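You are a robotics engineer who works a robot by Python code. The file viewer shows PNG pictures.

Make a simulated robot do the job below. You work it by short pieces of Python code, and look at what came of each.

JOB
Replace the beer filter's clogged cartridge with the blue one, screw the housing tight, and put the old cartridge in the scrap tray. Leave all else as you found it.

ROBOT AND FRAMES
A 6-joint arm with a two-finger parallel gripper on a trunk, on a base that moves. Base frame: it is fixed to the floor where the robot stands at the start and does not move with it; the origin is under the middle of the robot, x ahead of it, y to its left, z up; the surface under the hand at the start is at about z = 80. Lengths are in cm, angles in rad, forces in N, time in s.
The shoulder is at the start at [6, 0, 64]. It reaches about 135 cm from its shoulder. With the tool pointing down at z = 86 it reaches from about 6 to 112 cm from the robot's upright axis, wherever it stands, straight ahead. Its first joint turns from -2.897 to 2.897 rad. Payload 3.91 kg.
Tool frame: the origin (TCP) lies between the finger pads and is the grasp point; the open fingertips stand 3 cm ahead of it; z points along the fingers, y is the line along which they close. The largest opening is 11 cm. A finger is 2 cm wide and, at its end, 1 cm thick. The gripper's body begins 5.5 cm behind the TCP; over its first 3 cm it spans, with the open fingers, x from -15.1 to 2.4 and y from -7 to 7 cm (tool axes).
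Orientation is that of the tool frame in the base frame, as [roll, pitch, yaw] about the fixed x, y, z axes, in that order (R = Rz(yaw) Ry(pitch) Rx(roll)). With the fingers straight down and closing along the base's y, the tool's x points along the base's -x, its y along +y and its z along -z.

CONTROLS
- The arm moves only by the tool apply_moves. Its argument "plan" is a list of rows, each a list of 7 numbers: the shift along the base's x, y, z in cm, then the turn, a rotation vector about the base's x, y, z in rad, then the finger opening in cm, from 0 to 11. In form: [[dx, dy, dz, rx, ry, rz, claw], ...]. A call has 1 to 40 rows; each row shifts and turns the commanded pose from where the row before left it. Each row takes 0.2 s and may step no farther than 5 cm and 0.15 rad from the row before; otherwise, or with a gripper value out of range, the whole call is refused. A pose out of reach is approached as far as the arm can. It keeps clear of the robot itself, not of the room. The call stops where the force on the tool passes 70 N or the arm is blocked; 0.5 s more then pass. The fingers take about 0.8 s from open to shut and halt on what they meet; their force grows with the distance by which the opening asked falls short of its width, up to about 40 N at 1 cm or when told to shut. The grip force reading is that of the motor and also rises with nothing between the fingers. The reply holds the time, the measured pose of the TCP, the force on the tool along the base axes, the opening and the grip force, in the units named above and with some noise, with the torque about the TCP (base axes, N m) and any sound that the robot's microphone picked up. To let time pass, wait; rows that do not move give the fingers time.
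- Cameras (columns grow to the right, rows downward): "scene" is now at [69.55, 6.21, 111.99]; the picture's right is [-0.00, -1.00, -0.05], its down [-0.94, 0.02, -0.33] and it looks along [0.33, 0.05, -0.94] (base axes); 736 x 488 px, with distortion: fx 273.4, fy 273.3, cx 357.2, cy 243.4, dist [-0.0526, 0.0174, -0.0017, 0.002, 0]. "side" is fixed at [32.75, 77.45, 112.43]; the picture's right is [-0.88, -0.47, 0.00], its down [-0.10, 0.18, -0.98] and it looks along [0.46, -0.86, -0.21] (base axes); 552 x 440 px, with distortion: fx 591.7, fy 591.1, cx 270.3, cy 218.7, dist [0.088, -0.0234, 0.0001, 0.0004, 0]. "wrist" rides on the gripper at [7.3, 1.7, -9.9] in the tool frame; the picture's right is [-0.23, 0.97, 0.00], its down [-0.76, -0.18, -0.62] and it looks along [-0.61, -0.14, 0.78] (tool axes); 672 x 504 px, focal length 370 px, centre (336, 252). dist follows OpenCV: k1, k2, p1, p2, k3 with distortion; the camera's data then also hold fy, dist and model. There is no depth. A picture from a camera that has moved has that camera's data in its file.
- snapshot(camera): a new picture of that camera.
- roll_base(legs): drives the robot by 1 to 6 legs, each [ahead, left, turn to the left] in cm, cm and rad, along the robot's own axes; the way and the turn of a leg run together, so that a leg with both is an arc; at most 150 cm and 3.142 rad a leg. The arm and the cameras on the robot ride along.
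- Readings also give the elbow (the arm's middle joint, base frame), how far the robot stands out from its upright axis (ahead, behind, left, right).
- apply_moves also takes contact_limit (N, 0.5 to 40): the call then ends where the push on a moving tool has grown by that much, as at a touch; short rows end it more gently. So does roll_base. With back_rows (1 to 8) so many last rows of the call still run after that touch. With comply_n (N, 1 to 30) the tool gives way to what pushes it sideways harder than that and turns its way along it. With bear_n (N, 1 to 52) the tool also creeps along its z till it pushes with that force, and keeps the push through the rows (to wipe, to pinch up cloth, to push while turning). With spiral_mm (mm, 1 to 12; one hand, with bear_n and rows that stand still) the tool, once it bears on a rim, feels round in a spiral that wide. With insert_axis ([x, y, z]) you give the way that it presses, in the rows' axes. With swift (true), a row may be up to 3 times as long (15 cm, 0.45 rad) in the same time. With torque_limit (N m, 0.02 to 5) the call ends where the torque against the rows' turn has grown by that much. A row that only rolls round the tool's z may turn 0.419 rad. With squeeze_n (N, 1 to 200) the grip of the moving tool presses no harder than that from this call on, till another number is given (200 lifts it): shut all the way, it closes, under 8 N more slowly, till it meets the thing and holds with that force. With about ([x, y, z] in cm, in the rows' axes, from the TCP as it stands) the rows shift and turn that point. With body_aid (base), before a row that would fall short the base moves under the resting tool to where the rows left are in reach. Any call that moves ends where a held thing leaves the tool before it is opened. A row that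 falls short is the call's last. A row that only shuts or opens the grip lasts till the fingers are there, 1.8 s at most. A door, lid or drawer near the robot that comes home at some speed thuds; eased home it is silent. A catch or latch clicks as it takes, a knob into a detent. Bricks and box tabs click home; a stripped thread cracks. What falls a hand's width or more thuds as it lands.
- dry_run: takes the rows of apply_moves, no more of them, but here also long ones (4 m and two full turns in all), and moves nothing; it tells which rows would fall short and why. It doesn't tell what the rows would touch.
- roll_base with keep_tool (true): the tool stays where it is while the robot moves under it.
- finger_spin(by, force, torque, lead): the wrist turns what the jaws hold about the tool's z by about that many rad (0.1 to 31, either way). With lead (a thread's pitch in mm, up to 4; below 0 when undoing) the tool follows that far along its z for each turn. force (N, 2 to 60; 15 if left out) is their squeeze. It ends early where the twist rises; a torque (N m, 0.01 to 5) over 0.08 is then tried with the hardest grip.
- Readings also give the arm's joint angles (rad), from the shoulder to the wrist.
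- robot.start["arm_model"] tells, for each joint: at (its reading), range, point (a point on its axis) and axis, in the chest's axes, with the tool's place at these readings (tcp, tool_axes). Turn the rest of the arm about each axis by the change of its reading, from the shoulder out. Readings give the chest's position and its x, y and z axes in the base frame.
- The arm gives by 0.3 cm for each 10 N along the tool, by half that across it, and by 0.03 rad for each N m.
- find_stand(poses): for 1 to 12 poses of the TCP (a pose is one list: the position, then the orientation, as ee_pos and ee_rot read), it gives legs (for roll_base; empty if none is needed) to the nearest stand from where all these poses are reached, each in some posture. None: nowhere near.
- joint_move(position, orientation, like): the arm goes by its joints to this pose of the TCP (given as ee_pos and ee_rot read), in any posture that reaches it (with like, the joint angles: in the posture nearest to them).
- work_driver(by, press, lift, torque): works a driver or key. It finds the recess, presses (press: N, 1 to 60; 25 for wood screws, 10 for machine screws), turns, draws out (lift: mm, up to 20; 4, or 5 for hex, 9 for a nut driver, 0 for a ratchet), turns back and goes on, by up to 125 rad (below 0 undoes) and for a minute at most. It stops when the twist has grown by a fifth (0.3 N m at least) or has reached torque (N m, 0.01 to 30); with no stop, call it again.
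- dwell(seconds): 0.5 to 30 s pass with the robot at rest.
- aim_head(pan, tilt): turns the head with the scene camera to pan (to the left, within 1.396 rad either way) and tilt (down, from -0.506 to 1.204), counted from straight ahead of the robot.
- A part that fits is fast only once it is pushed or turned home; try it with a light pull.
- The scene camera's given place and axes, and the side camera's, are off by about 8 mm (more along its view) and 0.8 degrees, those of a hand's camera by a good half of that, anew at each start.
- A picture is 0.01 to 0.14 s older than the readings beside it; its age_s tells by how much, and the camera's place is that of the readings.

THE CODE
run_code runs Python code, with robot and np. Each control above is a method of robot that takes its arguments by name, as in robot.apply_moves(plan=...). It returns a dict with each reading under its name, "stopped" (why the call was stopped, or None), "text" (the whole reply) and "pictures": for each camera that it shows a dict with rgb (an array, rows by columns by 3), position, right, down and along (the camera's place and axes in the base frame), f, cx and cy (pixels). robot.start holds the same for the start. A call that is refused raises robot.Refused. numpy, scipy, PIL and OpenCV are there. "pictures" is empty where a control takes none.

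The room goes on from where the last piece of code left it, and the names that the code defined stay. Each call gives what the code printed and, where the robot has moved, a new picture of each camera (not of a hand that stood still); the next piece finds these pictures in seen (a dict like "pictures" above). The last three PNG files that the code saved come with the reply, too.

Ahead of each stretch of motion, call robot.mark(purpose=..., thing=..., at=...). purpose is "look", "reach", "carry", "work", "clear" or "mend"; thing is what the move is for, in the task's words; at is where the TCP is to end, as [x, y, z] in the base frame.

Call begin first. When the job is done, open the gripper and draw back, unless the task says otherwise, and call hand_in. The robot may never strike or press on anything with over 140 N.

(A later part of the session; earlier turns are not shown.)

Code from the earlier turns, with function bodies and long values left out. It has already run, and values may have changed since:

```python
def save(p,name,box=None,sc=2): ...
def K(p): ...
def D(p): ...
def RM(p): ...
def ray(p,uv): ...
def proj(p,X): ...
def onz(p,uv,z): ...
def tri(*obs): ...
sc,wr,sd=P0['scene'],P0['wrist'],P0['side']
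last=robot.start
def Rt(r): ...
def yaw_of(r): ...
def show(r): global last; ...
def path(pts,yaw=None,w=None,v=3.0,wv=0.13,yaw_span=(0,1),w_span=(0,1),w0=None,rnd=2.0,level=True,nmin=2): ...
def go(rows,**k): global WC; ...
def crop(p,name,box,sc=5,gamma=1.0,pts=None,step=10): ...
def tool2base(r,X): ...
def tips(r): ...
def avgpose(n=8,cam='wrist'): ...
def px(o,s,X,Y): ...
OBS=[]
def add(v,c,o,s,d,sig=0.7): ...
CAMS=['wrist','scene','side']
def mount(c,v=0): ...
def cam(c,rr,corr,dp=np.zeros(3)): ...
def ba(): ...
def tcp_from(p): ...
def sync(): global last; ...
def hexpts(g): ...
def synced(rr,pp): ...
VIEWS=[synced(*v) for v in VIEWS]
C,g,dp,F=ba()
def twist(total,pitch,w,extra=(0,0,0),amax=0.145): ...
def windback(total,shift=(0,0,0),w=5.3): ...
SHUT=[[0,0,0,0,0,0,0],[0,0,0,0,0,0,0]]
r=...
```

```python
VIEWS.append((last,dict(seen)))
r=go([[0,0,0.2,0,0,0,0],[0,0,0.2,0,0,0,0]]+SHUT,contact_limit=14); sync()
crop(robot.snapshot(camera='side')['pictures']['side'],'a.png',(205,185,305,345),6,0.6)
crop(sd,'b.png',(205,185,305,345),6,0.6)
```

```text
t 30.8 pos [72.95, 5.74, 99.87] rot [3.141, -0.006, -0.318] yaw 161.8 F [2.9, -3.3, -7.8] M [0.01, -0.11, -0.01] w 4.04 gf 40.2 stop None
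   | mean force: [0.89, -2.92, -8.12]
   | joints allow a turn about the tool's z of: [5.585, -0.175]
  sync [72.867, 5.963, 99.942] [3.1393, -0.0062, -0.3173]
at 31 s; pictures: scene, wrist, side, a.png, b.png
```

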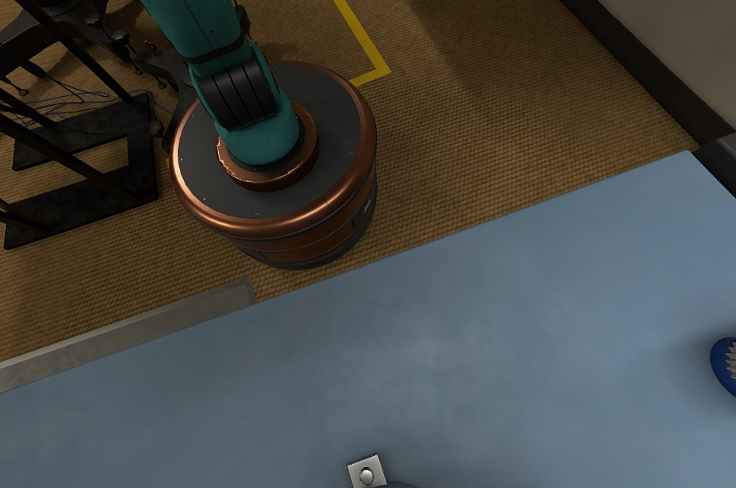

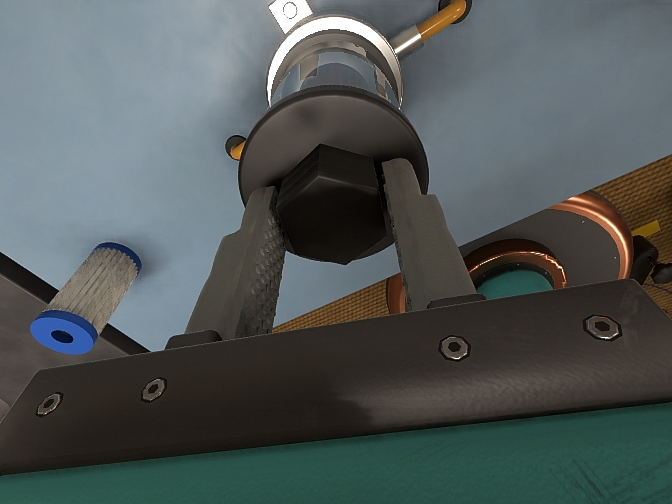

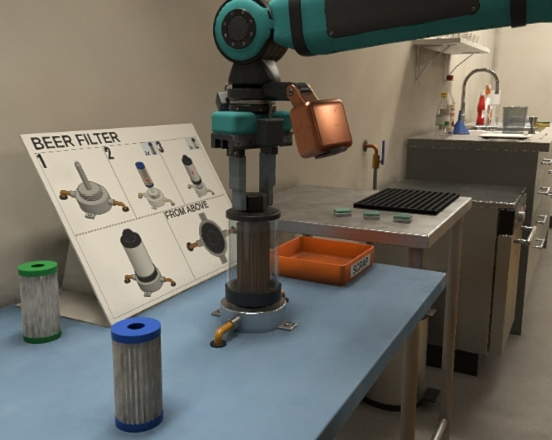

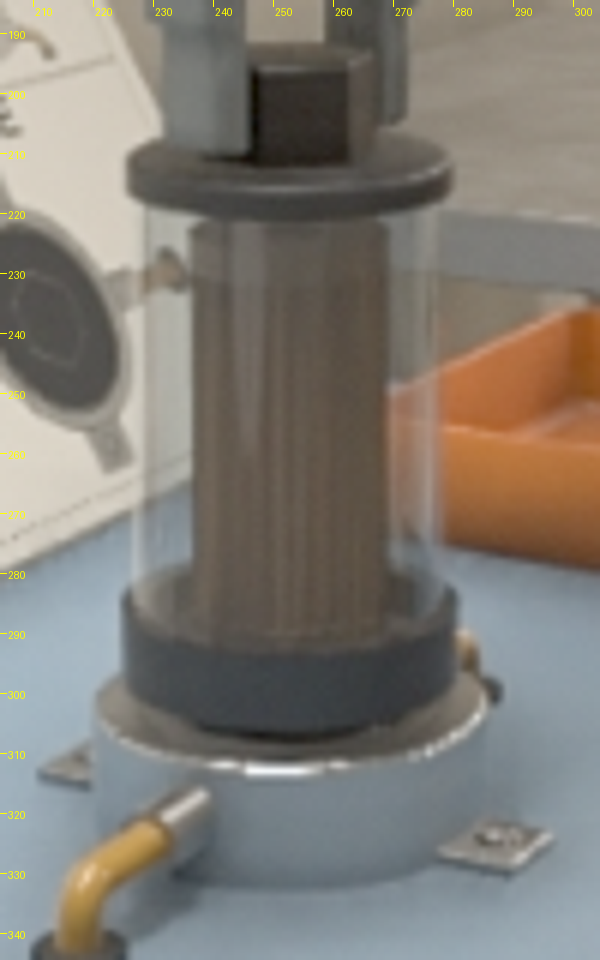

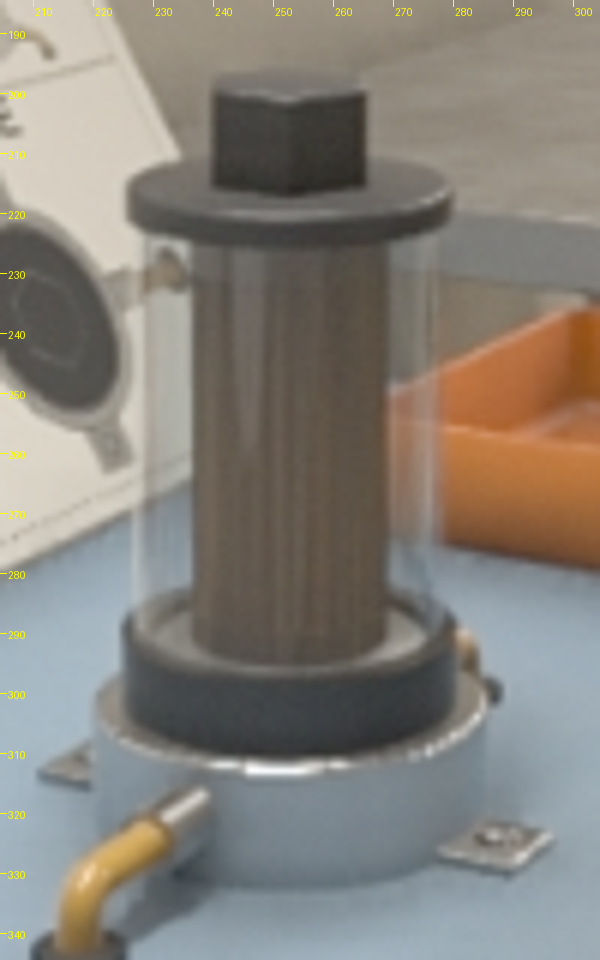

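```python
r=go(windback(-np.radians(300),(0,0,-0.6))+SHUT); sync(); z0=last['ee_pos'][2]
if r['stopped'] is None and np.hypot(*r['ft_force'][:2])<15 and 3.3<r['width']<4.3:
    r=go(twist(np.radians(165),0.4,0,(0,0,0.55)),torque_limit=1.5); sync()
    print('rise',last['ee_pos'][2]-z0)
    if r['stopped'] is None and last['ee_pos'][2]-z0<0.33 and r['ft_force'][2]<-5:
        r=go(twist(np.radians(135),0.4,0),torque_limit=1.5); sync()
        print('rise',last['ee_pos'][2]-z0)
```

```text
t 36.6 pos [72.85, 5.79, 99.75] rot [3.14, -0.003, 0.721] yaw -138.7 F [2.4, -1.6, 1.2] M [0.0, -0.05, 0.05] w 4.05 gf 40.5 stop None
   | mean force: [1.43, -0.88, 1.03]
   | joints allow a turn about the tool's z of: [0.349, -5.411]
  sync [72.939, 5.976, 99.665] [3.1376, -0.0025, 0.7209]
t 41.5 pos [72.94, 5.85, 99.87] rot [3.14, -0.007, -2.681] yaw 26.4 F [-4.1, -5.4, -15.9] M [0.02, -0.13, -0.02] w 4.05 gf 39.8 stop None
   | joints allow a turn about the tool's z of: [3.316, -2.618]
  sync [72.788, 5.984, 99.78] [3.1385, -0.0089, -2.679]
rise 0.11499999999999488
t 45.8 pos [72.94, 5.92, 100.09] rot [3.141, -0.008, -0.326] yaw 161.3 F [2.2, -3.8, -16.6] M [0.01, -0.1, -0.06] w 4.05 gf 40.0 stop None
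   | joints allow a turn about the tool's z of: [5.585, -0.175]
  sync [72.999, 5.863, 99.995] [3.1382, -0.0083, -0.3265]
rise 0.3299999999999983
at 46 s; pictures: scene, wrist, side
```

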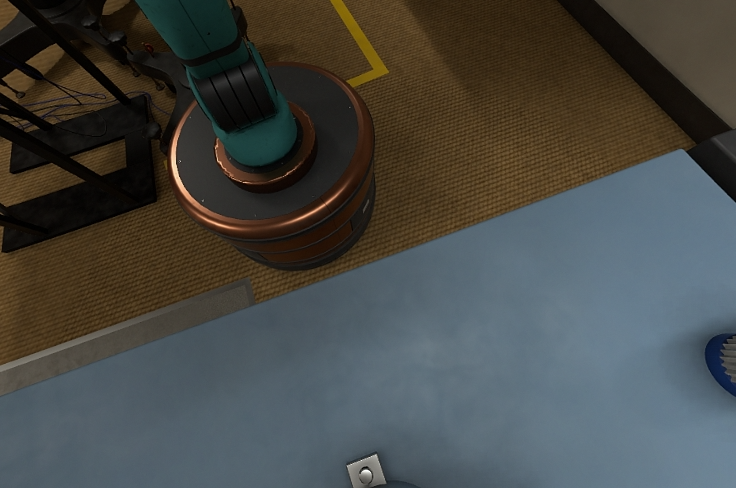

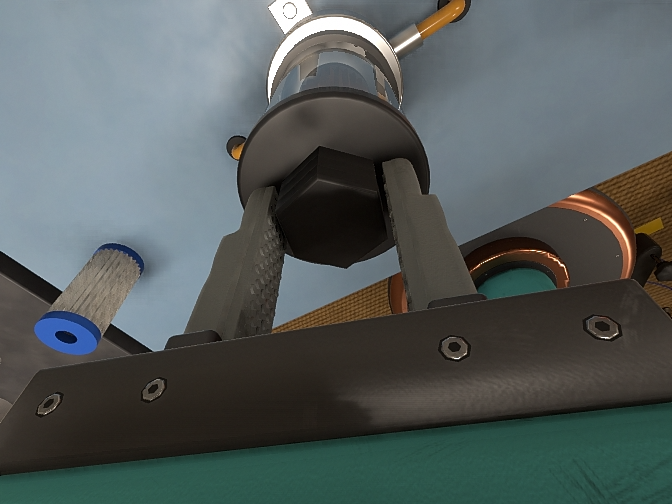

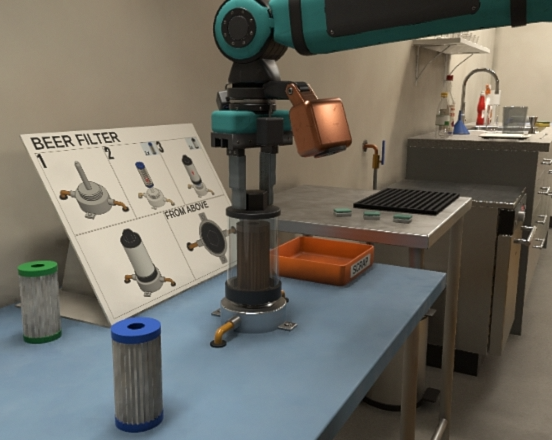

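```python
def unscrew_stroke(dz,segs):
    r=go(windback(-np.radians(300),(0,0,dz))+SHUT); sync(); z0=last['ee_pos'][2]
    if not(r['stopped'] is None and np.hypot(*r['ft_force'][:2])<15 and 3.3<r['width']<4.3): return
    tot=0
    for i,a in enumerate(segs):
        r=go(twist(np.radians(a),0.4,0,(0,0,0.45 if i==0 else 0)),torque_limit=1.5); sync(); tot+=a
        ex=last['ee_pos'][2]-z0-0.4*tot/360; print('extra rise',ex)
        if r['stopped'] or ex>0.15 or r['ft_force'][2]>-6: break
unscrew_stroke(-0.5,(120,100,80))
```

```text
t 52.0 pos [72.97, 5.8, 100.06] rot [3.141, -0.001, 0.721] yaw -138.7 F [1.6, -1.4, -0.1] M [0.05, -0.03, -0.01] w 4.07 gf 40.3 stop None
   | mean force: [1.39, -1.26, -0.26]
   | joints allow a turn about the tool's z of: [0.349, -5.411]
  sync [72.948, 6.008, 100.126] [3.1407, -0.0019, 0.7221]
t 55.9 pos [72.79, 5.83, 100.23] rot [-3.141, -0.004, 2.818] yaw -18.5 F [-6.7, -1.1, -13.4] M [-0.03, -0.11, -0.03] w 4.07 gf 40.0 stop None
   | joints allow a turn about the tool's z of: [2.443, -3.316]
  sync [72.788, 5.901, 100.182] [-3.1413, -0.0026, 2.8163]
extra rise -0.07733333333333595
t 59.5 pos [72.89, 5.93, 100.88] rot [-3.139, -0.006, -1.724] yaw 81.2 F [-0.2, -0.2, -1.5] M [-0.07, -0.03, 0.0] w 4.07 gf 40.2 stop None
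   | joints allow a turn about the tool's z of: [4.189, -1.571]
  sync [72.873, 6.144, 100.911] [-3.1408, -0.007, -1.7242]
extra rise 0.5405555555555521
at 60 s; pictures: scene, wrist, side
```

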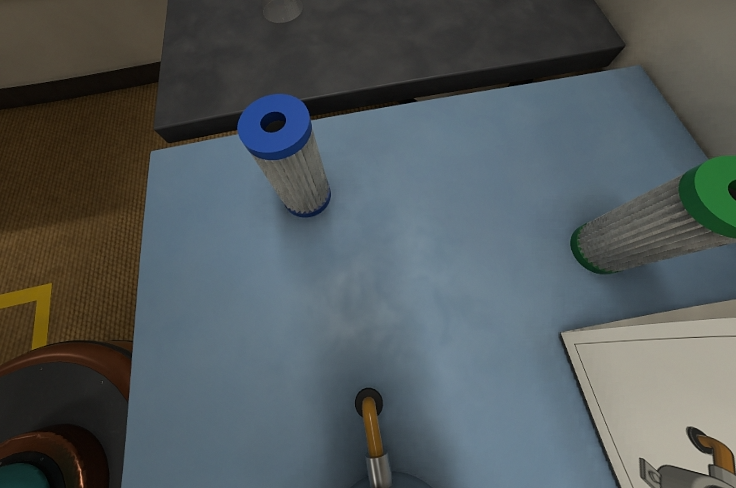

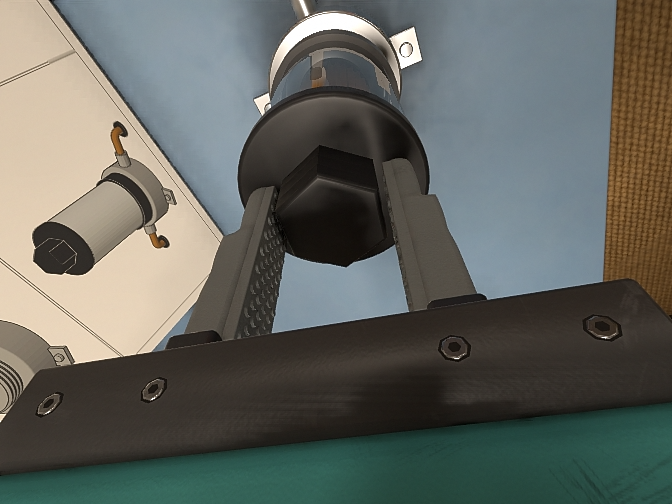

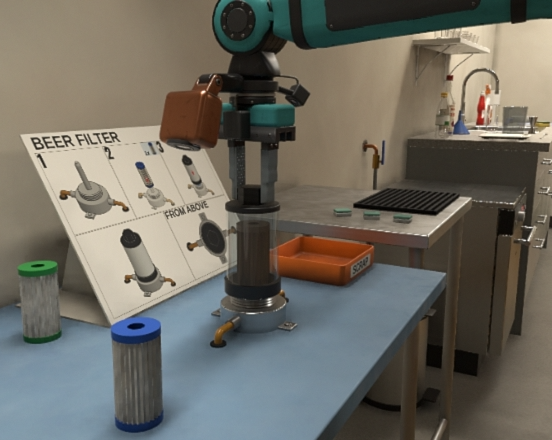

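```python
VIEWS.append((last,dict(seen))); print(len(VIEWS))
def circ(c,r_,n=36): 
    a=np.linspace(0,2*np.pi,n,endpoint=False); return np.c_[c[0]+r_*np.cos(a),c[1]+r_*np.sin(a),np.full(n,c[2])]
ps=cam('side',last,C['side'])
ax=g[:2]
crop(seen['side'],'a.png',(205,175,305,345),6,0.6,proj(ps,np.r_[circ([*ax,80],4.75),circ([*ax,83.1],4.7),circ([*ax,84.9],4.0),circ([*ax,94.8],2.3),circ([*ax,97.55],3.8)]))
pc=cam('scene',last,C['scene']); pw=cam('wrist',last,C['wrist'])
print('edge',onz(pc,(151,152),80),onz(pc,(123,480),80),onz(pw,(615,5),80),onz(pw,(604,270),80))
v=3; pc3=cam('scene',VIEWS[v][0],C['scene'])
for uv in [(341,79),(523,96),(525,272),(303,235)]: print('tray rim',onz(pc3,uv,83.6))
for uv in [(349,110),(503,126)]: print('tray floor',onz(pc3,uv,80.3))
crop(seen['scene'],'b.png',(220,80,350,230),6,0.8,proj(pc,np.r_[circ(F['blue'],2.3),circ([*F['blue'][:2],80],2.3),[F['blue']]]))
v=5; pw5=cam('wrist',VIEWS[v][0],C['wrist'])
crop(VIEWS[v][1]['wrist'],'c.png',(20,230,160,370),6,0.8,proj(pw5,np.r_[circ(F['blue'],2.3),circ([*F['blue'][:2],80],2.3),[F['blue']]]))
```

```text
7
edge [53.287 43.678 80.   ] [53.396 13.022 80.   ] [53.064  9.012 80.   ] [52.68  35.578 80.   ]
tray rim [ 82.492 -30.029  83.6  ]
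tray rim [ 66.17  -29.847  83.6  ]
tray rim [ 66.515 -13.903  83.6  ]
tray rim [ 82.42  -14.329  83.6  ]
tray floor [ 81.925 -29.629  80.3  ]
tray floor [ 66.464 -29.478  80.3  ]
at 60 s; pictures: a.png, b.png, c.png
```

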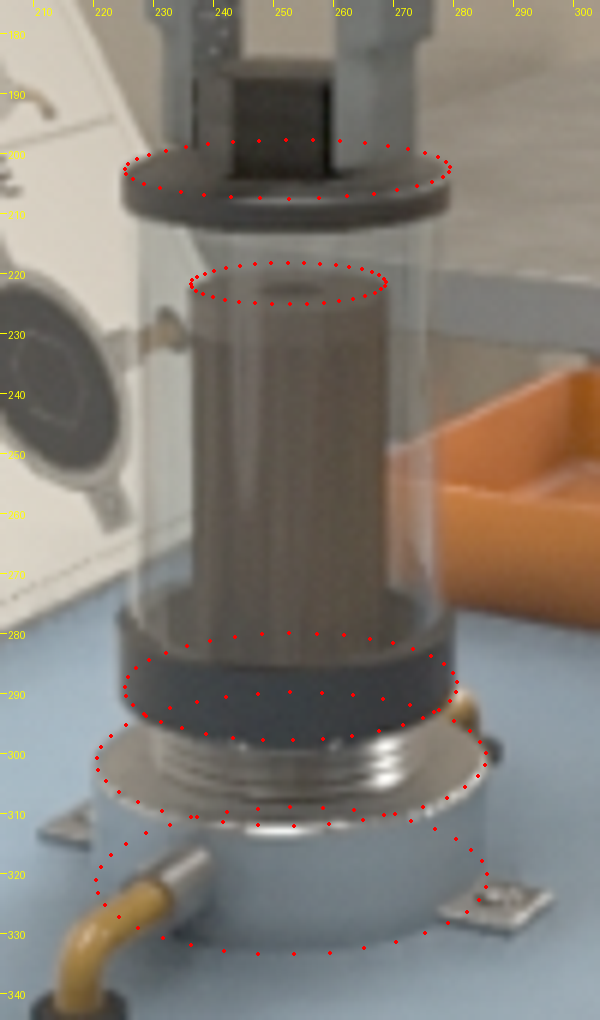

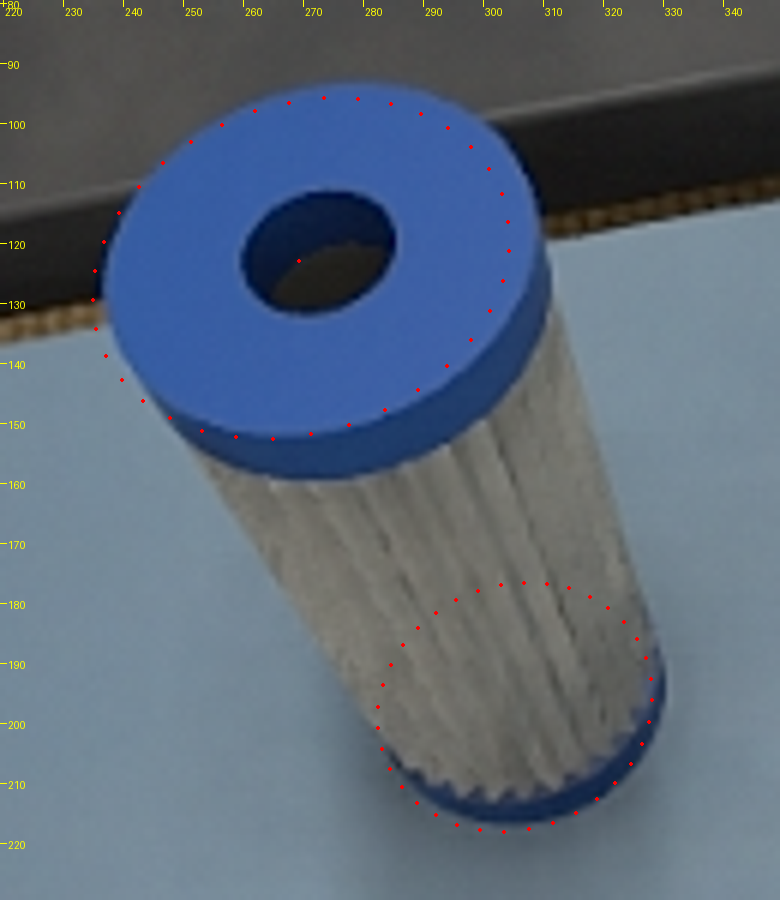

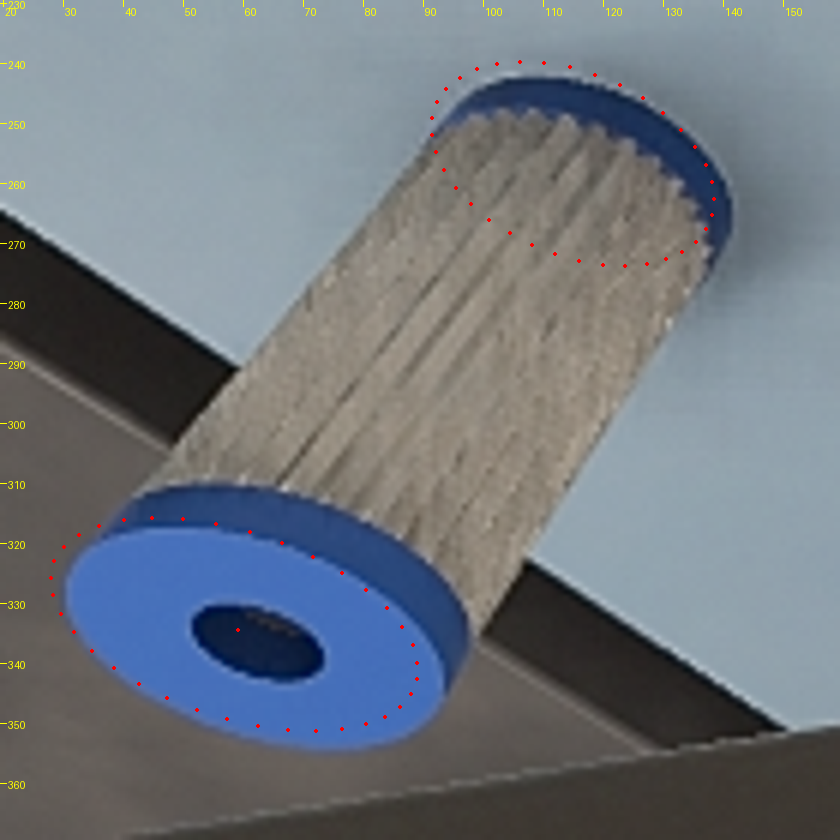

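```python
PARK=[61.5,-4.0]
robot.mark(purpose='carry',thing='filter housing',at=[*PARK,96.2])
r=go(path([[72.85,6.08,114],[*PARK,114],[*PARK,97.0]],v=2.6,rnd=[2.2,6])); sync()
if r['stopped'] is None:
    r=go([[0,0,-0.25,0,0,0,0]]*6,contact_limit=3.5); sync()
```

```text
t 63.8 pos [61.44, -4.29, 97.0] rot [-3.14, 0.002, -1.724] yaw 81.2 F [-0.4, 0.4, -1.2] M [-0.01, 0.04, -0.04] w 4.07 gf 39.8 stop None
   | joints allow a turn about the tool's z of: [4.363, -1.396]
  sync [61.505, -4.192, 96.89] [3.1416, 0.0013, -1.7239]
t 65.4 pos [61.56, -4.29, 96.09] rot [-3.14, 0.002, -1.724] yaw 81.2 F [-0.5, -0.5, -2.0] M [0.01, -0.01, -0.03] w 4.07 gf 39.9 stop stopped in row 6: the force on the tool changed by as much as was asked; the commanded pose now lies on the row's line, as far along as the tool got
   | joints allow a turn about the tool's z of: [4.363, -1.396]
   | stopped in row 6: the force on the tool changed by as much as was asked; the commanded pose now lies on the row's line, as far along as the tool got
  sync [61.468, -4.193, 96.177] [3.1414, 0.0023, -1.7243]
at 65 s; pictures: scene, wrist, side
```

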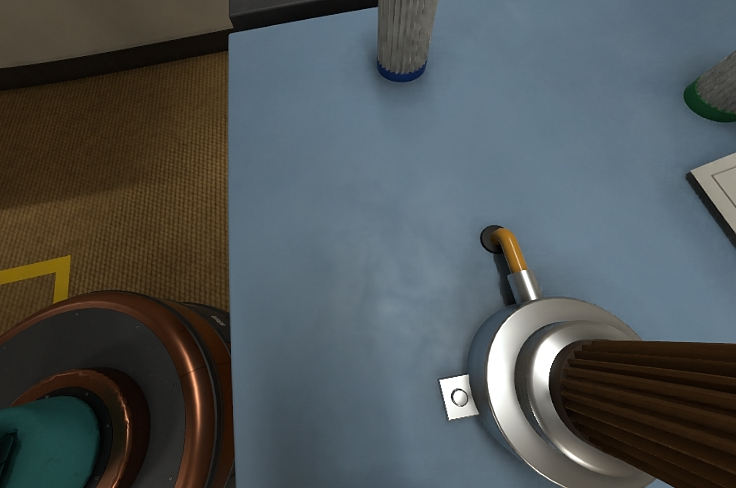

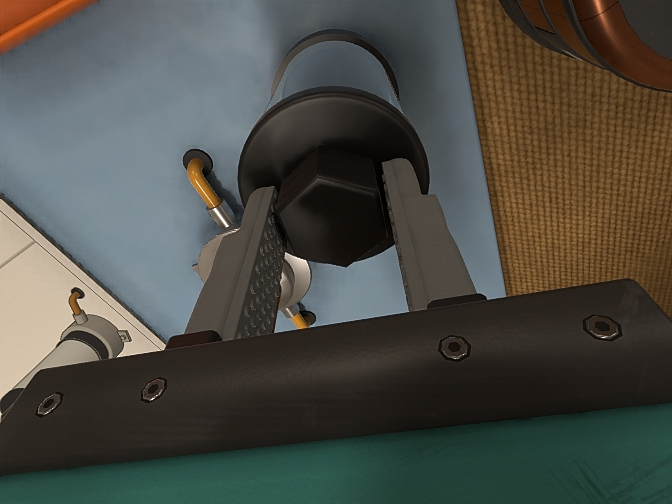

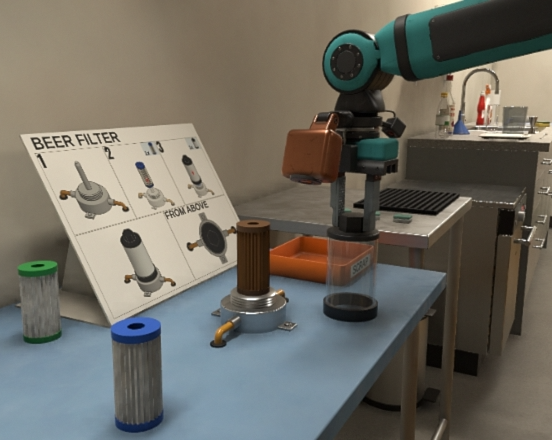

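```python
VIEWS.append((last,dict(seen)))
robot.mark(purpose='clear',thing='filter housing',at=[61.5,-4.2,100])
r=go([[0,0,-0.08,0,0,0,0],[0,0,0,0,0,0,6.0]]); sync()
VIEWS.append((last,{c:robot.snapshot(camera=c)['pictures'][c] for c in CAMS}))
AX=[72.88,6.02]
robot.mark(purpose='reach',thing='old clogged cartridge',at=[*AX,93.9])
r=go(path([[61.5,-4.2,101],[*AX,101],[*AX,93.9]],w=7.5,w_span=(0.1,0.5),v=2.2,rnd=[2.2,2.5])); sync();
```

```text
t 66.1 pos [61.62, -4.23, 96.04] rot [3.141, 0.002, -1.724] yaw 81.2 F [0.1, 0.4, -0.4] M [0.0, -0.01, 0.04] w 5.97 gf 0.1 stop None
   | joints allow a turn about the tool's z of: [4.363, -1.396]
  sync [61.401, -4.042, 95.985] [3.1377, 0.0029, -1.724]
t 69.5 pos [72.88, 5.81, 94.03] rot [-3.136, -0.003, -1.725] yaw 81.2 F [0.1, -0.3, 0.4] M [0.0, 0.01, 0.04] w 7.35 gf 0.0 stop None
   | joints allow a turn about the tool's z of: [4.189, -1.571]
  sync [72.857, 5.958, 94.058] [-3.1373, -0.0, -1.7241]
at 70 s; pictures: scene, wrist, side
```

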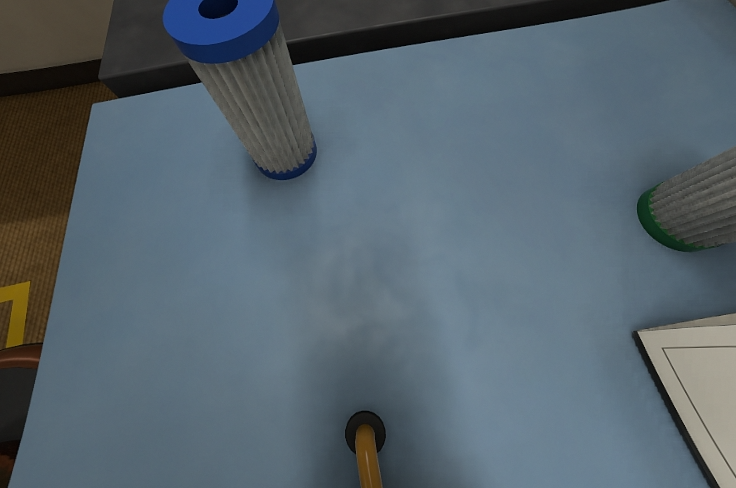

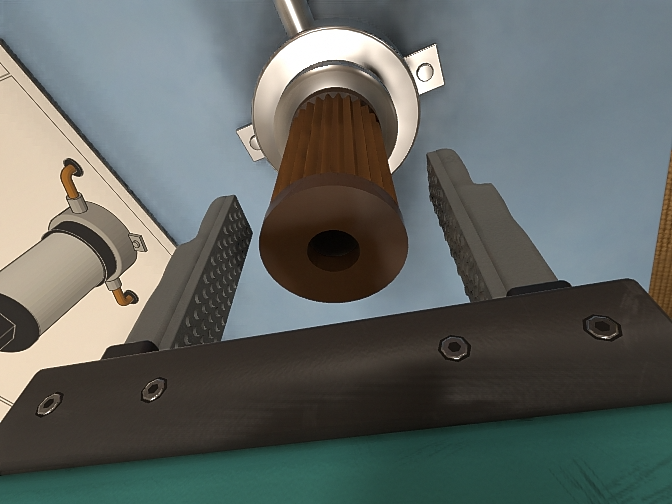

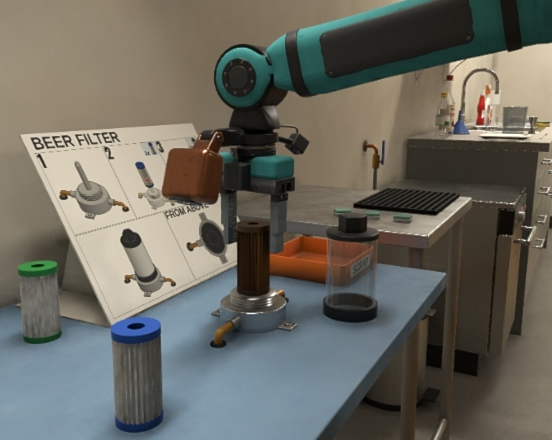

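```python
VIEWS.append((last,dict(seen))); print(len(VIEWS)); REF=VIEWS[-1]
add(3,'wrist',(220,70),4,{'bolt':(156,75),'bolt2':(770,39)})
add(3,'scene',(0,0),1,{'gromR':(406,412.5),'cardBR':(265,150)},1.0)
add(5,'wrist',(20,230),6,{'blue':(258,642)})
add(5,'wrist',(0,0),1,{'bolt':(290.5,10)},1.0)
add(5,'scene',(0,0),1,{'bolt':(366,475.5)},1.0)
add(6,'scene',(220,80),6,{'blue':(319,252)})
add(6,'scene',(0,0),1,{'gromL':(368.7,402),'cardBL':(562,332)},1.0)
add(6,'wrist',(0,0),1,{'bolt':(405.5,49.5)},1.0)
add(7,'scene',(0,0),1,{'gromL':(493.5,238.5),'bolt':(459.5,397),'cardBL':(691,170)},1.0)
add(7,'wrist',(0,0),1,{'gromR':(197.5,162.5)},1.0)
add(9,'scene',(0,0),1,{'gromL':(365,432.5),'cardBL':(637,332),'blue':(218,5)},1.0)
add(9,'wrist',(0,0),1,{'bolt':(424.5,72.5)},1.0)
OBS=[(v,c,('bolt2' if (v==5 and c=='wrist' and n=='bolt') else n),uv,s_) for v,c,n,uv,s_ in OBS]
C,g,dp,F=ba(); print(C,g,dp,F,sep='\n')
pw=cam('wrist',last,C['wrist']); ps=cam('side',last,C['side']); ax=g[:2]
crop(seen['wrist'],'a.png',(230,10,450,320),4,0.6,proj(pw,np.r_[circ([*ax,94.7],2.4),circ([*ax,94.7],.85),circ([*ax,84.7],2.4),circ([*ax,83],4.75),tips(last)]))
crop(seen['side'],'b.png',(205,195,305,345),6,0.6,proj(ps,np.r_[circ([*ax,94.7],2.4),circ([*ax,84.7],2.4)]))
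```

```text
10
1 wrist ht1 [-0.437 -1.48 ]
1 wrist ht0 [ 0.393 -1.323]
1 wrist ht2 [0.073 1.332]
1 wrist f1 [0.532 1.814]
0 wrist cardBR [ 2.192 -0.566]
1 scene gromR [ 1.575 -2.06 ]
2 wrist ht1 [-0.142 -1.912]
2 wrist ht0 [-0.096 -2.646]
2 scene gromR [ 1.639 -2.15 ]
2 scene cardBR [-1.555 -1.2  ]
3 scene gromR [ 2.307 -1.134]
5 wrist blue [-1.858 -0.849]
5 scene bolt [-1.941 -1.345]
6 scene gromL [-0.486  1.502]
6 wrist bolt [-1.713  1.224]
9 wrist bolt [-2.045  1.74 ]
sd [0.033 0.032 0.07  0.072]
{'wrist': array([ 0.014,  0.15 ,  0.033,  0.009, -0.001, -0.003]), 'scene': array([-0.317,  0.425,  1.352,  0.002,  0.001, -0.013]), 'side': array([-0.237, -0.167,  0.034,  0.   , -0.003, -0.001])}
[72.954  6.034 98.183 95.833  2.047  0.003  5.578 80.676  9.512 80.064
  0.005  0.087  0.966  2.996]
[[-0.032  0.016  0.008]
 [ 0.012  0.064 -0.003]
 [ 0.022 -0.011 -0.032]
 [-0.056 -0.086 -0.022]
 [ 0.     0.    -0.   ]
 [ 0.13   0.038 -0.022]
 [-0.076 -0.065  0.038]
 [ 0.035  0.029  0.027]
 [-0.    -0.     0.   ]
 [-0.01   0.006  0.007]]
{'cardBL': array([89.093, 18.069, 80.479]), 'cardBR': array([ 89.259, -23.704,  80.625]), 'blue': array([70.158, 34.528, 90.024]), 'green': array([95.366, 24.249, 90.105])}
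at 70 s; pictures: a.png, b.png
```

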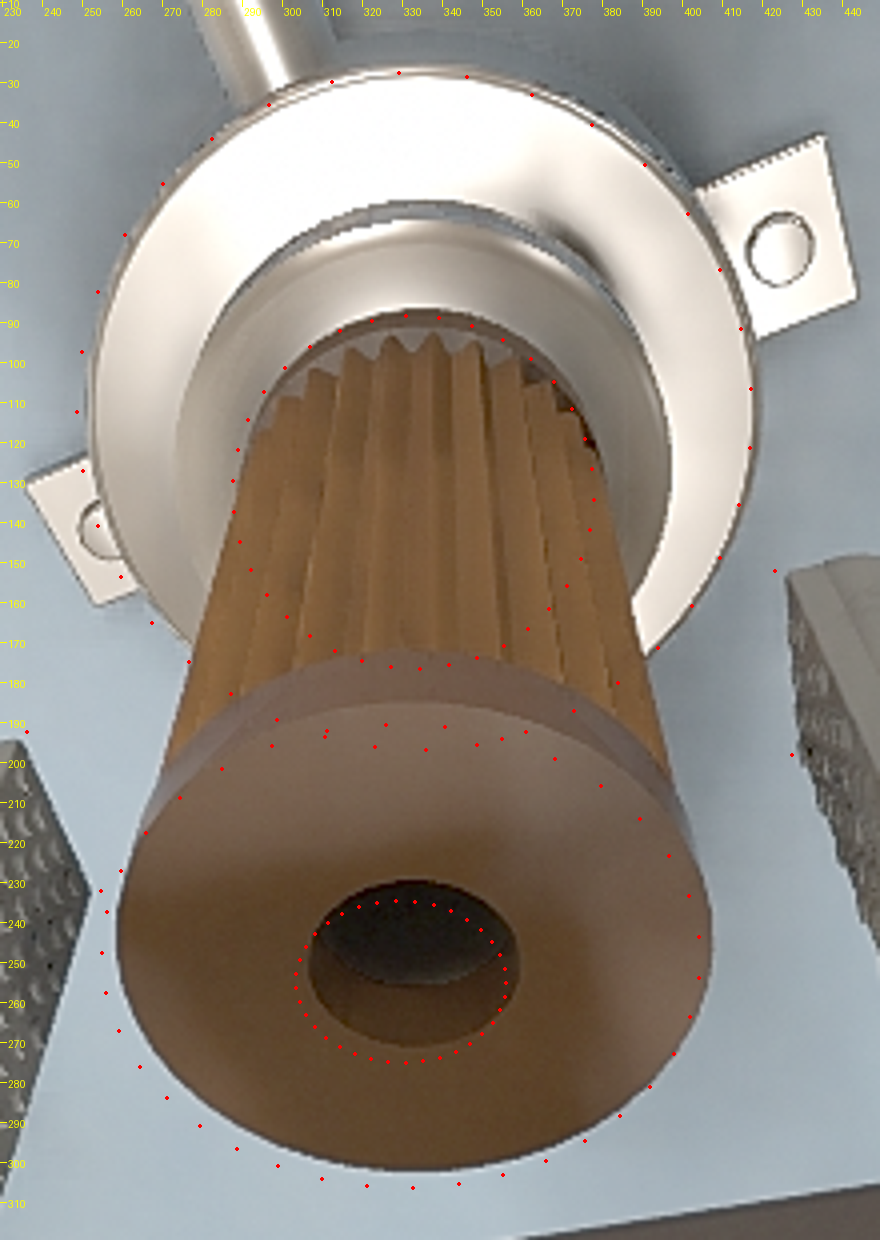

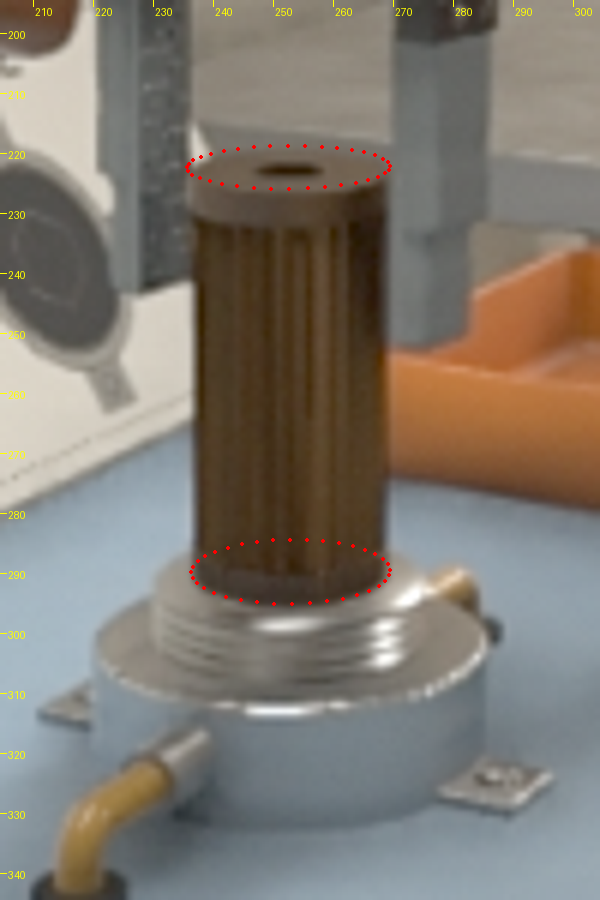

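```python
r=go(SHUT,squeeze_n=30); sync(); z0=last['ee_pos'][2]
robot.mark(purpose='carry',thing='old clogged cartridge',at=[74.4,-22,89.8])
if 4.3<r['width']<5.1:
    r=go([[0,0,0.5,0,0,0,0]]*5,contact_limit=30); sync(); print(last['ee_pos'][2]-z0)
```

```text
t 71.1 pos [72.91, 5.78, 93.89] rot [-3.138, -0.004, -1.725] yaw 81.2 F [0.0, -0.5, 0.6] M [0.01, -0.03, 0.0] w 4.65 gf 26.5 stop None
   | mean force: [-0.09, 0.01, 0.39]
   | joints allow a turn about the tool's z of: [4.189, -1.571]
  sync [72.831, 5.94, 93.998] [-3.1389, -0.001, -1.7242]
t 72.6 pos [72.98, 5.85, 96.38] rot [3.14, -0.003, -1.724] yaw 81.2 F [-3.4, -0.9, -0.9] M [-0.05, 0.11, 0.01] w 4.65 gf 26.7 stop None
   | joints allow a turn about the tool's z of: [4.189, -1.571]
  sync [72.925, 5.942, 96.415] [3.1374, -0.0054, -1.7226]
2.4170000000000016
at 73 s; pictures: scene, wrist, side
```

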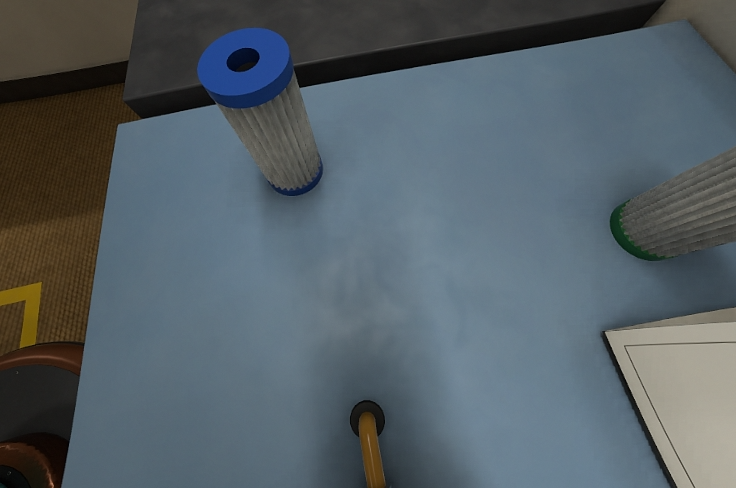

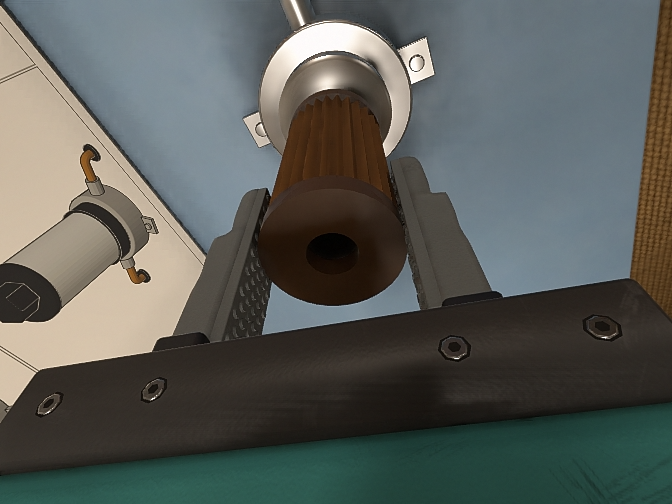

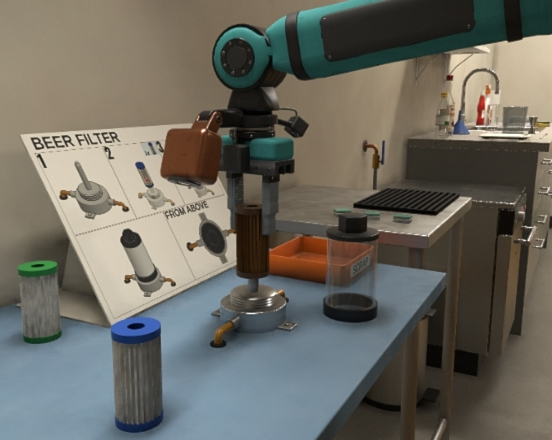

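```python
VIEWS.append((last,dict(seen))); REF2=VIEWS[-1]
TR=[74.4,-22.0]
r=go(path([[72.86,5.94,106],[*TR,106],[*TR,90.7]],v=2.6,rnd=[2.0,10],level=False)); sync()
if r['stopped'] is None:
    r=go([[0,0,-0.25,0,0,0,0]]*8,contact_limit=3.5); sync()
p=robot.snapshot(camera='side')['pictures']['side']
crop(p,'b.png',(205,195,385,345),6,0.6)
```

```text
t 78.0 pos [74.6, -22.18, 90.74] rot [-3.139, -0.002, -1.725] yaw 81.2 F [0.1, 0.0, -0.8] M [-0.02, -0.04, -0.01] w 4.65 gf 27.0 stop None
   | joints allow a turn about the tool's z of: [4.712, -1.222]
  sync [74.325, -22.197, 90.786] [3.1414, -0.0033, -1.7236]
t 79.8 pos [74.43, -21.94, 89.78] rot [-3.139, -0.002, -1.725] yaw 81.2 F [-0.4, -0.4, -0.9] M [0.01, -0.01, -0.01] w 4.65 gf 26.6 stop stopped in row 7: the force on the tool changed by as much as was asked; the commanded pose now lies on the row's line, as far along as the tool got
   | joints allow a turn about the tool's z of: [4.712, -1.222]
   | stopped in row 7: the force on the tool changed by as much as was asked; the commanded pose now lies on the row's line, as far along as the tool got
  sync [74.345, -21.836, 89.688] [-3.1407, -0.0019, -1.7248]
at 80 s; pictures: scene, wrist, side, b.png
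```

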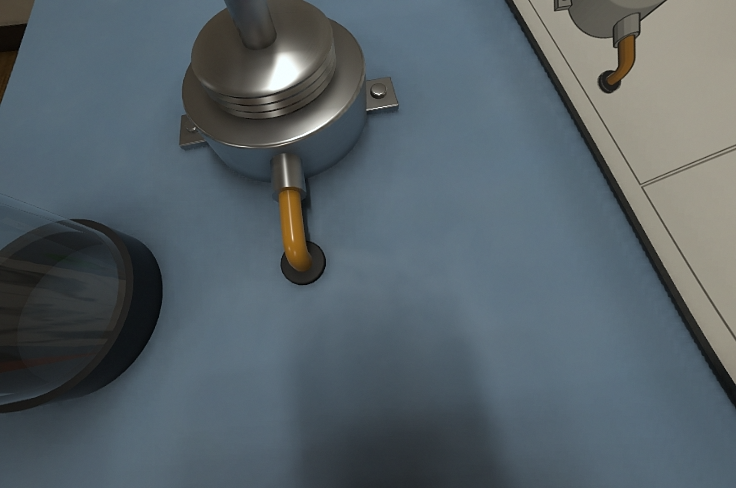

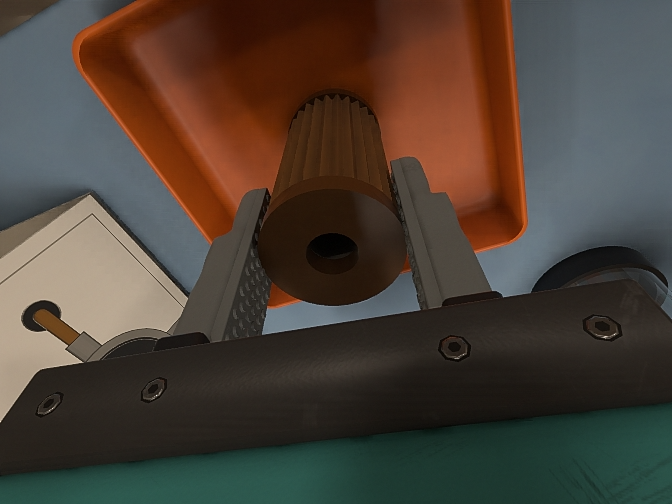

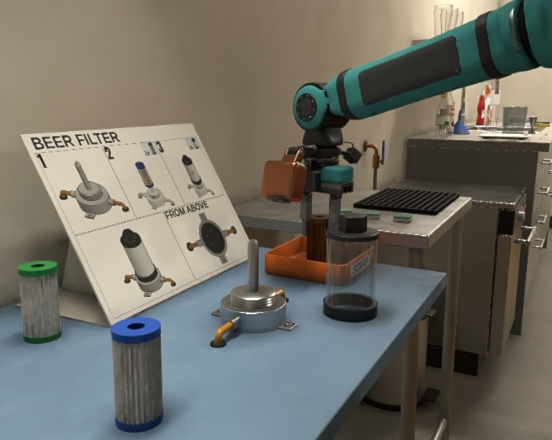

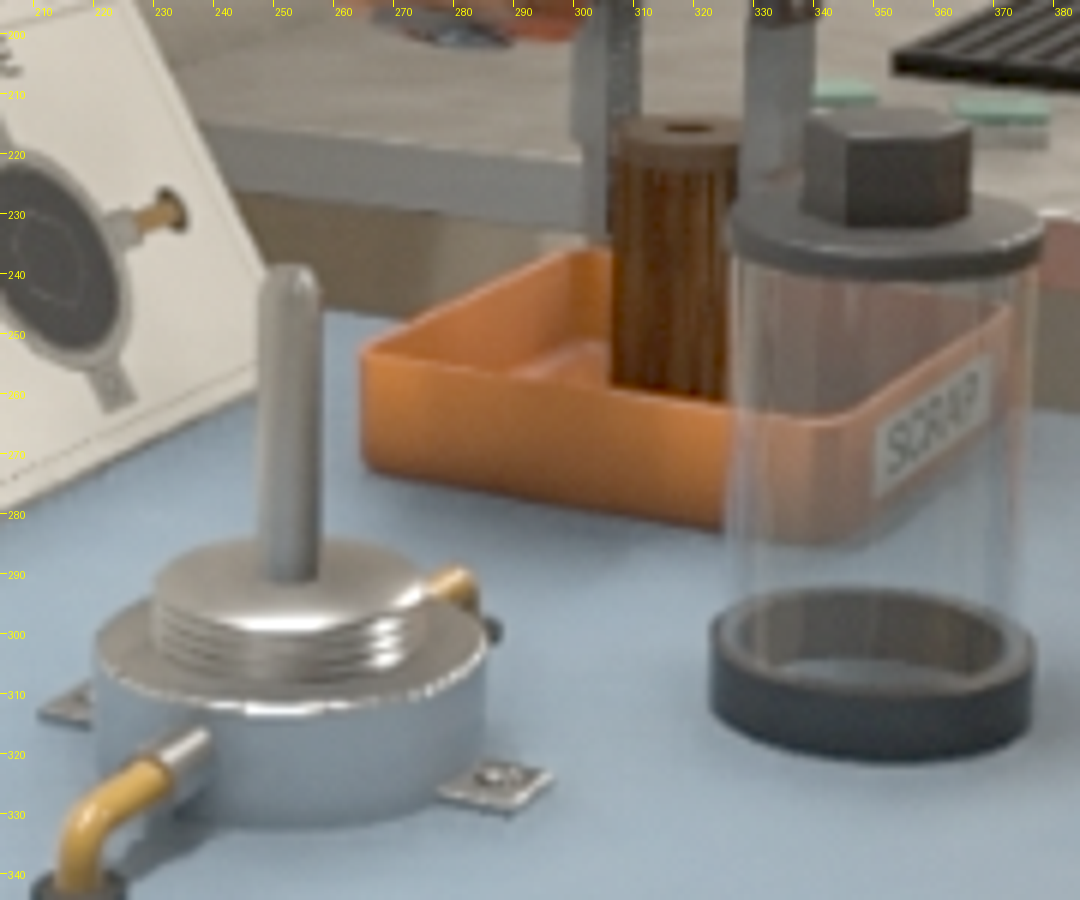

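```python
VIEWS.append((last,dict(seen)))
cv=lambda v,c:cam(c,VIEWS[v][0],C[c])
X1=tri((cv(0,'scene'),(122,85)),(cv(6,'scene'),(625,45))); X2=tri((cv(9,'scene'),(98,79)),(cv(6,'scene'),(155,129)))
print(X1,X2,onz(cv(6,'scene'),(283,15),X1[0][2]))
BL=F['blue'][:2]+[-0.04,-0.03]
if max(X1[0][2],X2[0][2])<89:
    robot.mark(purpose='clear',thing='old clogged cartridge',at=[74.35,-21.9,95])
    r=go([[0,0,-0.08,0,0,0,0],[0,0,0,0,0,0,7.5]]); sync()
    robot.mark(purpose='reach',thing='blue cartridge',at=[*map(float,BL),89.4])
    x,y,_=last['ee_pos']
    r=go(path([[x,y,100],[*BL,100],[*BL,89.4]],v=4.2,rnd=[5.5,5.5])); sync()
```

```text
(array([109.59,  47.35,  79.89]), [array([0.3, 0.3]), array([ 0.4, -0.4])]) (array([53.43, 46.55, 80.26]), [array([ 1.4, -1.1]), array([-1.1,  0.9])]) [69.728 63.097 79.89 ]
t 80.5 pos [74.44, -22.1, 89.69] rot [-3.141, 0.0, -1.725] yaw 81.2 F [-0.6, 0.5, -0.2] M [-0.04, 0.03, 0.01] w 7.49 gf 0.0 stop None
   | joints allow a turn about the tool's z of: [4.712, -1.222]
  sync [74.435, -22.075, 89.628] [3.1414, -0.0018, -1.7248]
t 85.6 pos [70.27, 34.97, 92.79] rot [3.083, 0.016, -1.724] yaw 81.2 F [0.7, -1.3, 5.1] M [0.01, 0.22, 0.01] w 7.49 gf 0.0 stop stopped in row 20: the force on the tool passed its limit at 72 N (the readings are from after the stop); the commanded pose is now the measured one
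   | joints allow a turn about the tool's z of: [3.84, -1.92]
   | stops so far: 1, the hardest at 72 N
   | stopped in row 20: the force on the tool passed its limit at 72 N (the readings are from after the stop); the commanded pose is now the measured one
  sync [70.089, 35.049, 92.801] [3.0785, 0.0174, -1.7251]
at 86 s; hardest force stop 72 N; pictures: scene, wrist, side
```

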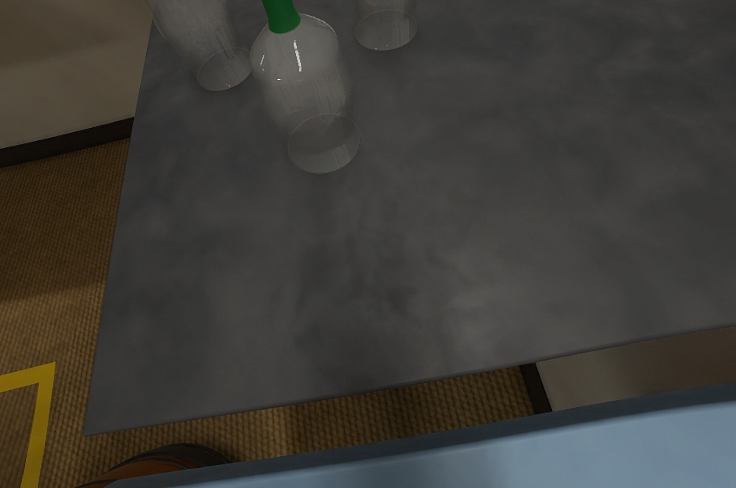

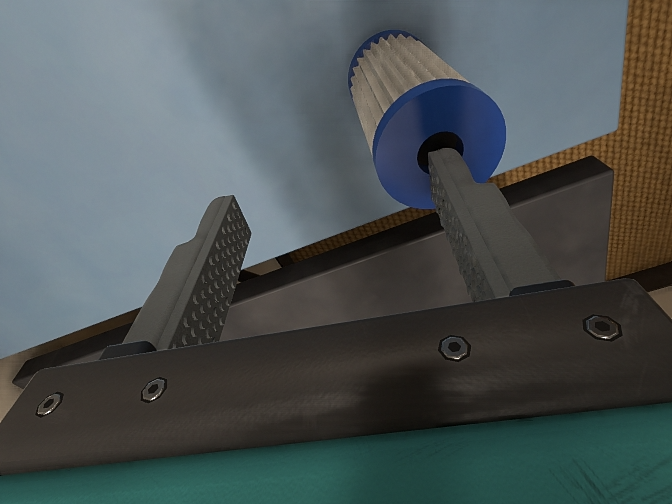

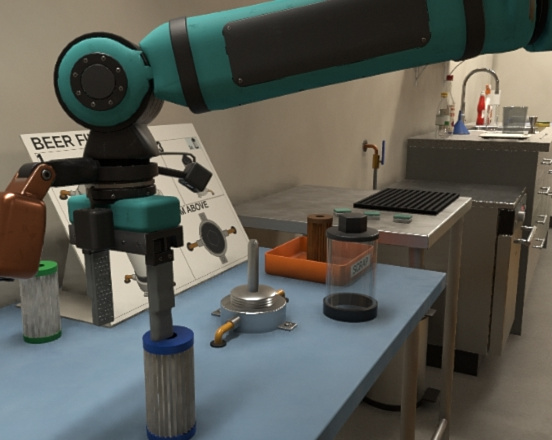

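```python
WC=7.5
print(r['text']); print(tips(last))
pw=cam('wrist',last,C['wrist']); ps=cam('side',last,C['side'])
X=tri((pw,(440.5,151.5)),(ps,(168,335))); print(X, onz(pw,(440.5,151.5),90))
b=onz(pw,(440.5,151.5),90)
M=np.r_[circ(b,2.35),circ([*b[:2],80],2.35),circ(b,.85),tips(last)]
crop(seen['wrist'],'a.png',(320,10,540,240),4,0.7,proj(pw,M))
crop(seen['side'],'b.png',(80,280,220,440),6,0.7,proj(ps,M))
```

```text
clock: 85.6
ee_pos: [70.27, 34.97, 92.79]
ee_rot: [3.083, 0.016, -1.724]
ft_force: [0.7, -1.3, 5.1]
moment: [0.01, 0.22, 0.01]
width: 7.49
grasp_force: 0.0
joint angles: [-0.483, 0.248, 0.0, 1.531, 0.049, 1.398, -0.942]
elbow: [22.87, 8.94, 120.3]
joints allow a turn about the tool's z of: [3.84, -1.92]
robot x, y, heading: [0.03, 0.22, -0.0]
stands out: [77.6, 30.5, 50.3, 30.5]
chest position: [6.06, 0.02, 63.91]
chest axes: [[1.0, 0.0003, -0.0034], [-0.0003, 1.0, -0.0012], [0.0034, 0.0012, 1.0]]
head pan, tilt: [0.051, -0.335]
stops so far: 1, the hardest at 72 N
stopped in row 20: the force on the tool passed its limit at 72 N (the readings are from after the stop); the commanded pose is now the measured one
[[73.45  33.571 89.554]
 [73.758 35.547 89.589]
 [66.063 34.712 90.026]
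 [66.37  36.688 90.061]]
(array([65.64, 34.99, 90.05]), [array([-2.2,  2.9]), array([1.4, 0.1])]) [65.533 34.942 90.   ]
at 86 s; pictures: a.png, b.png
```

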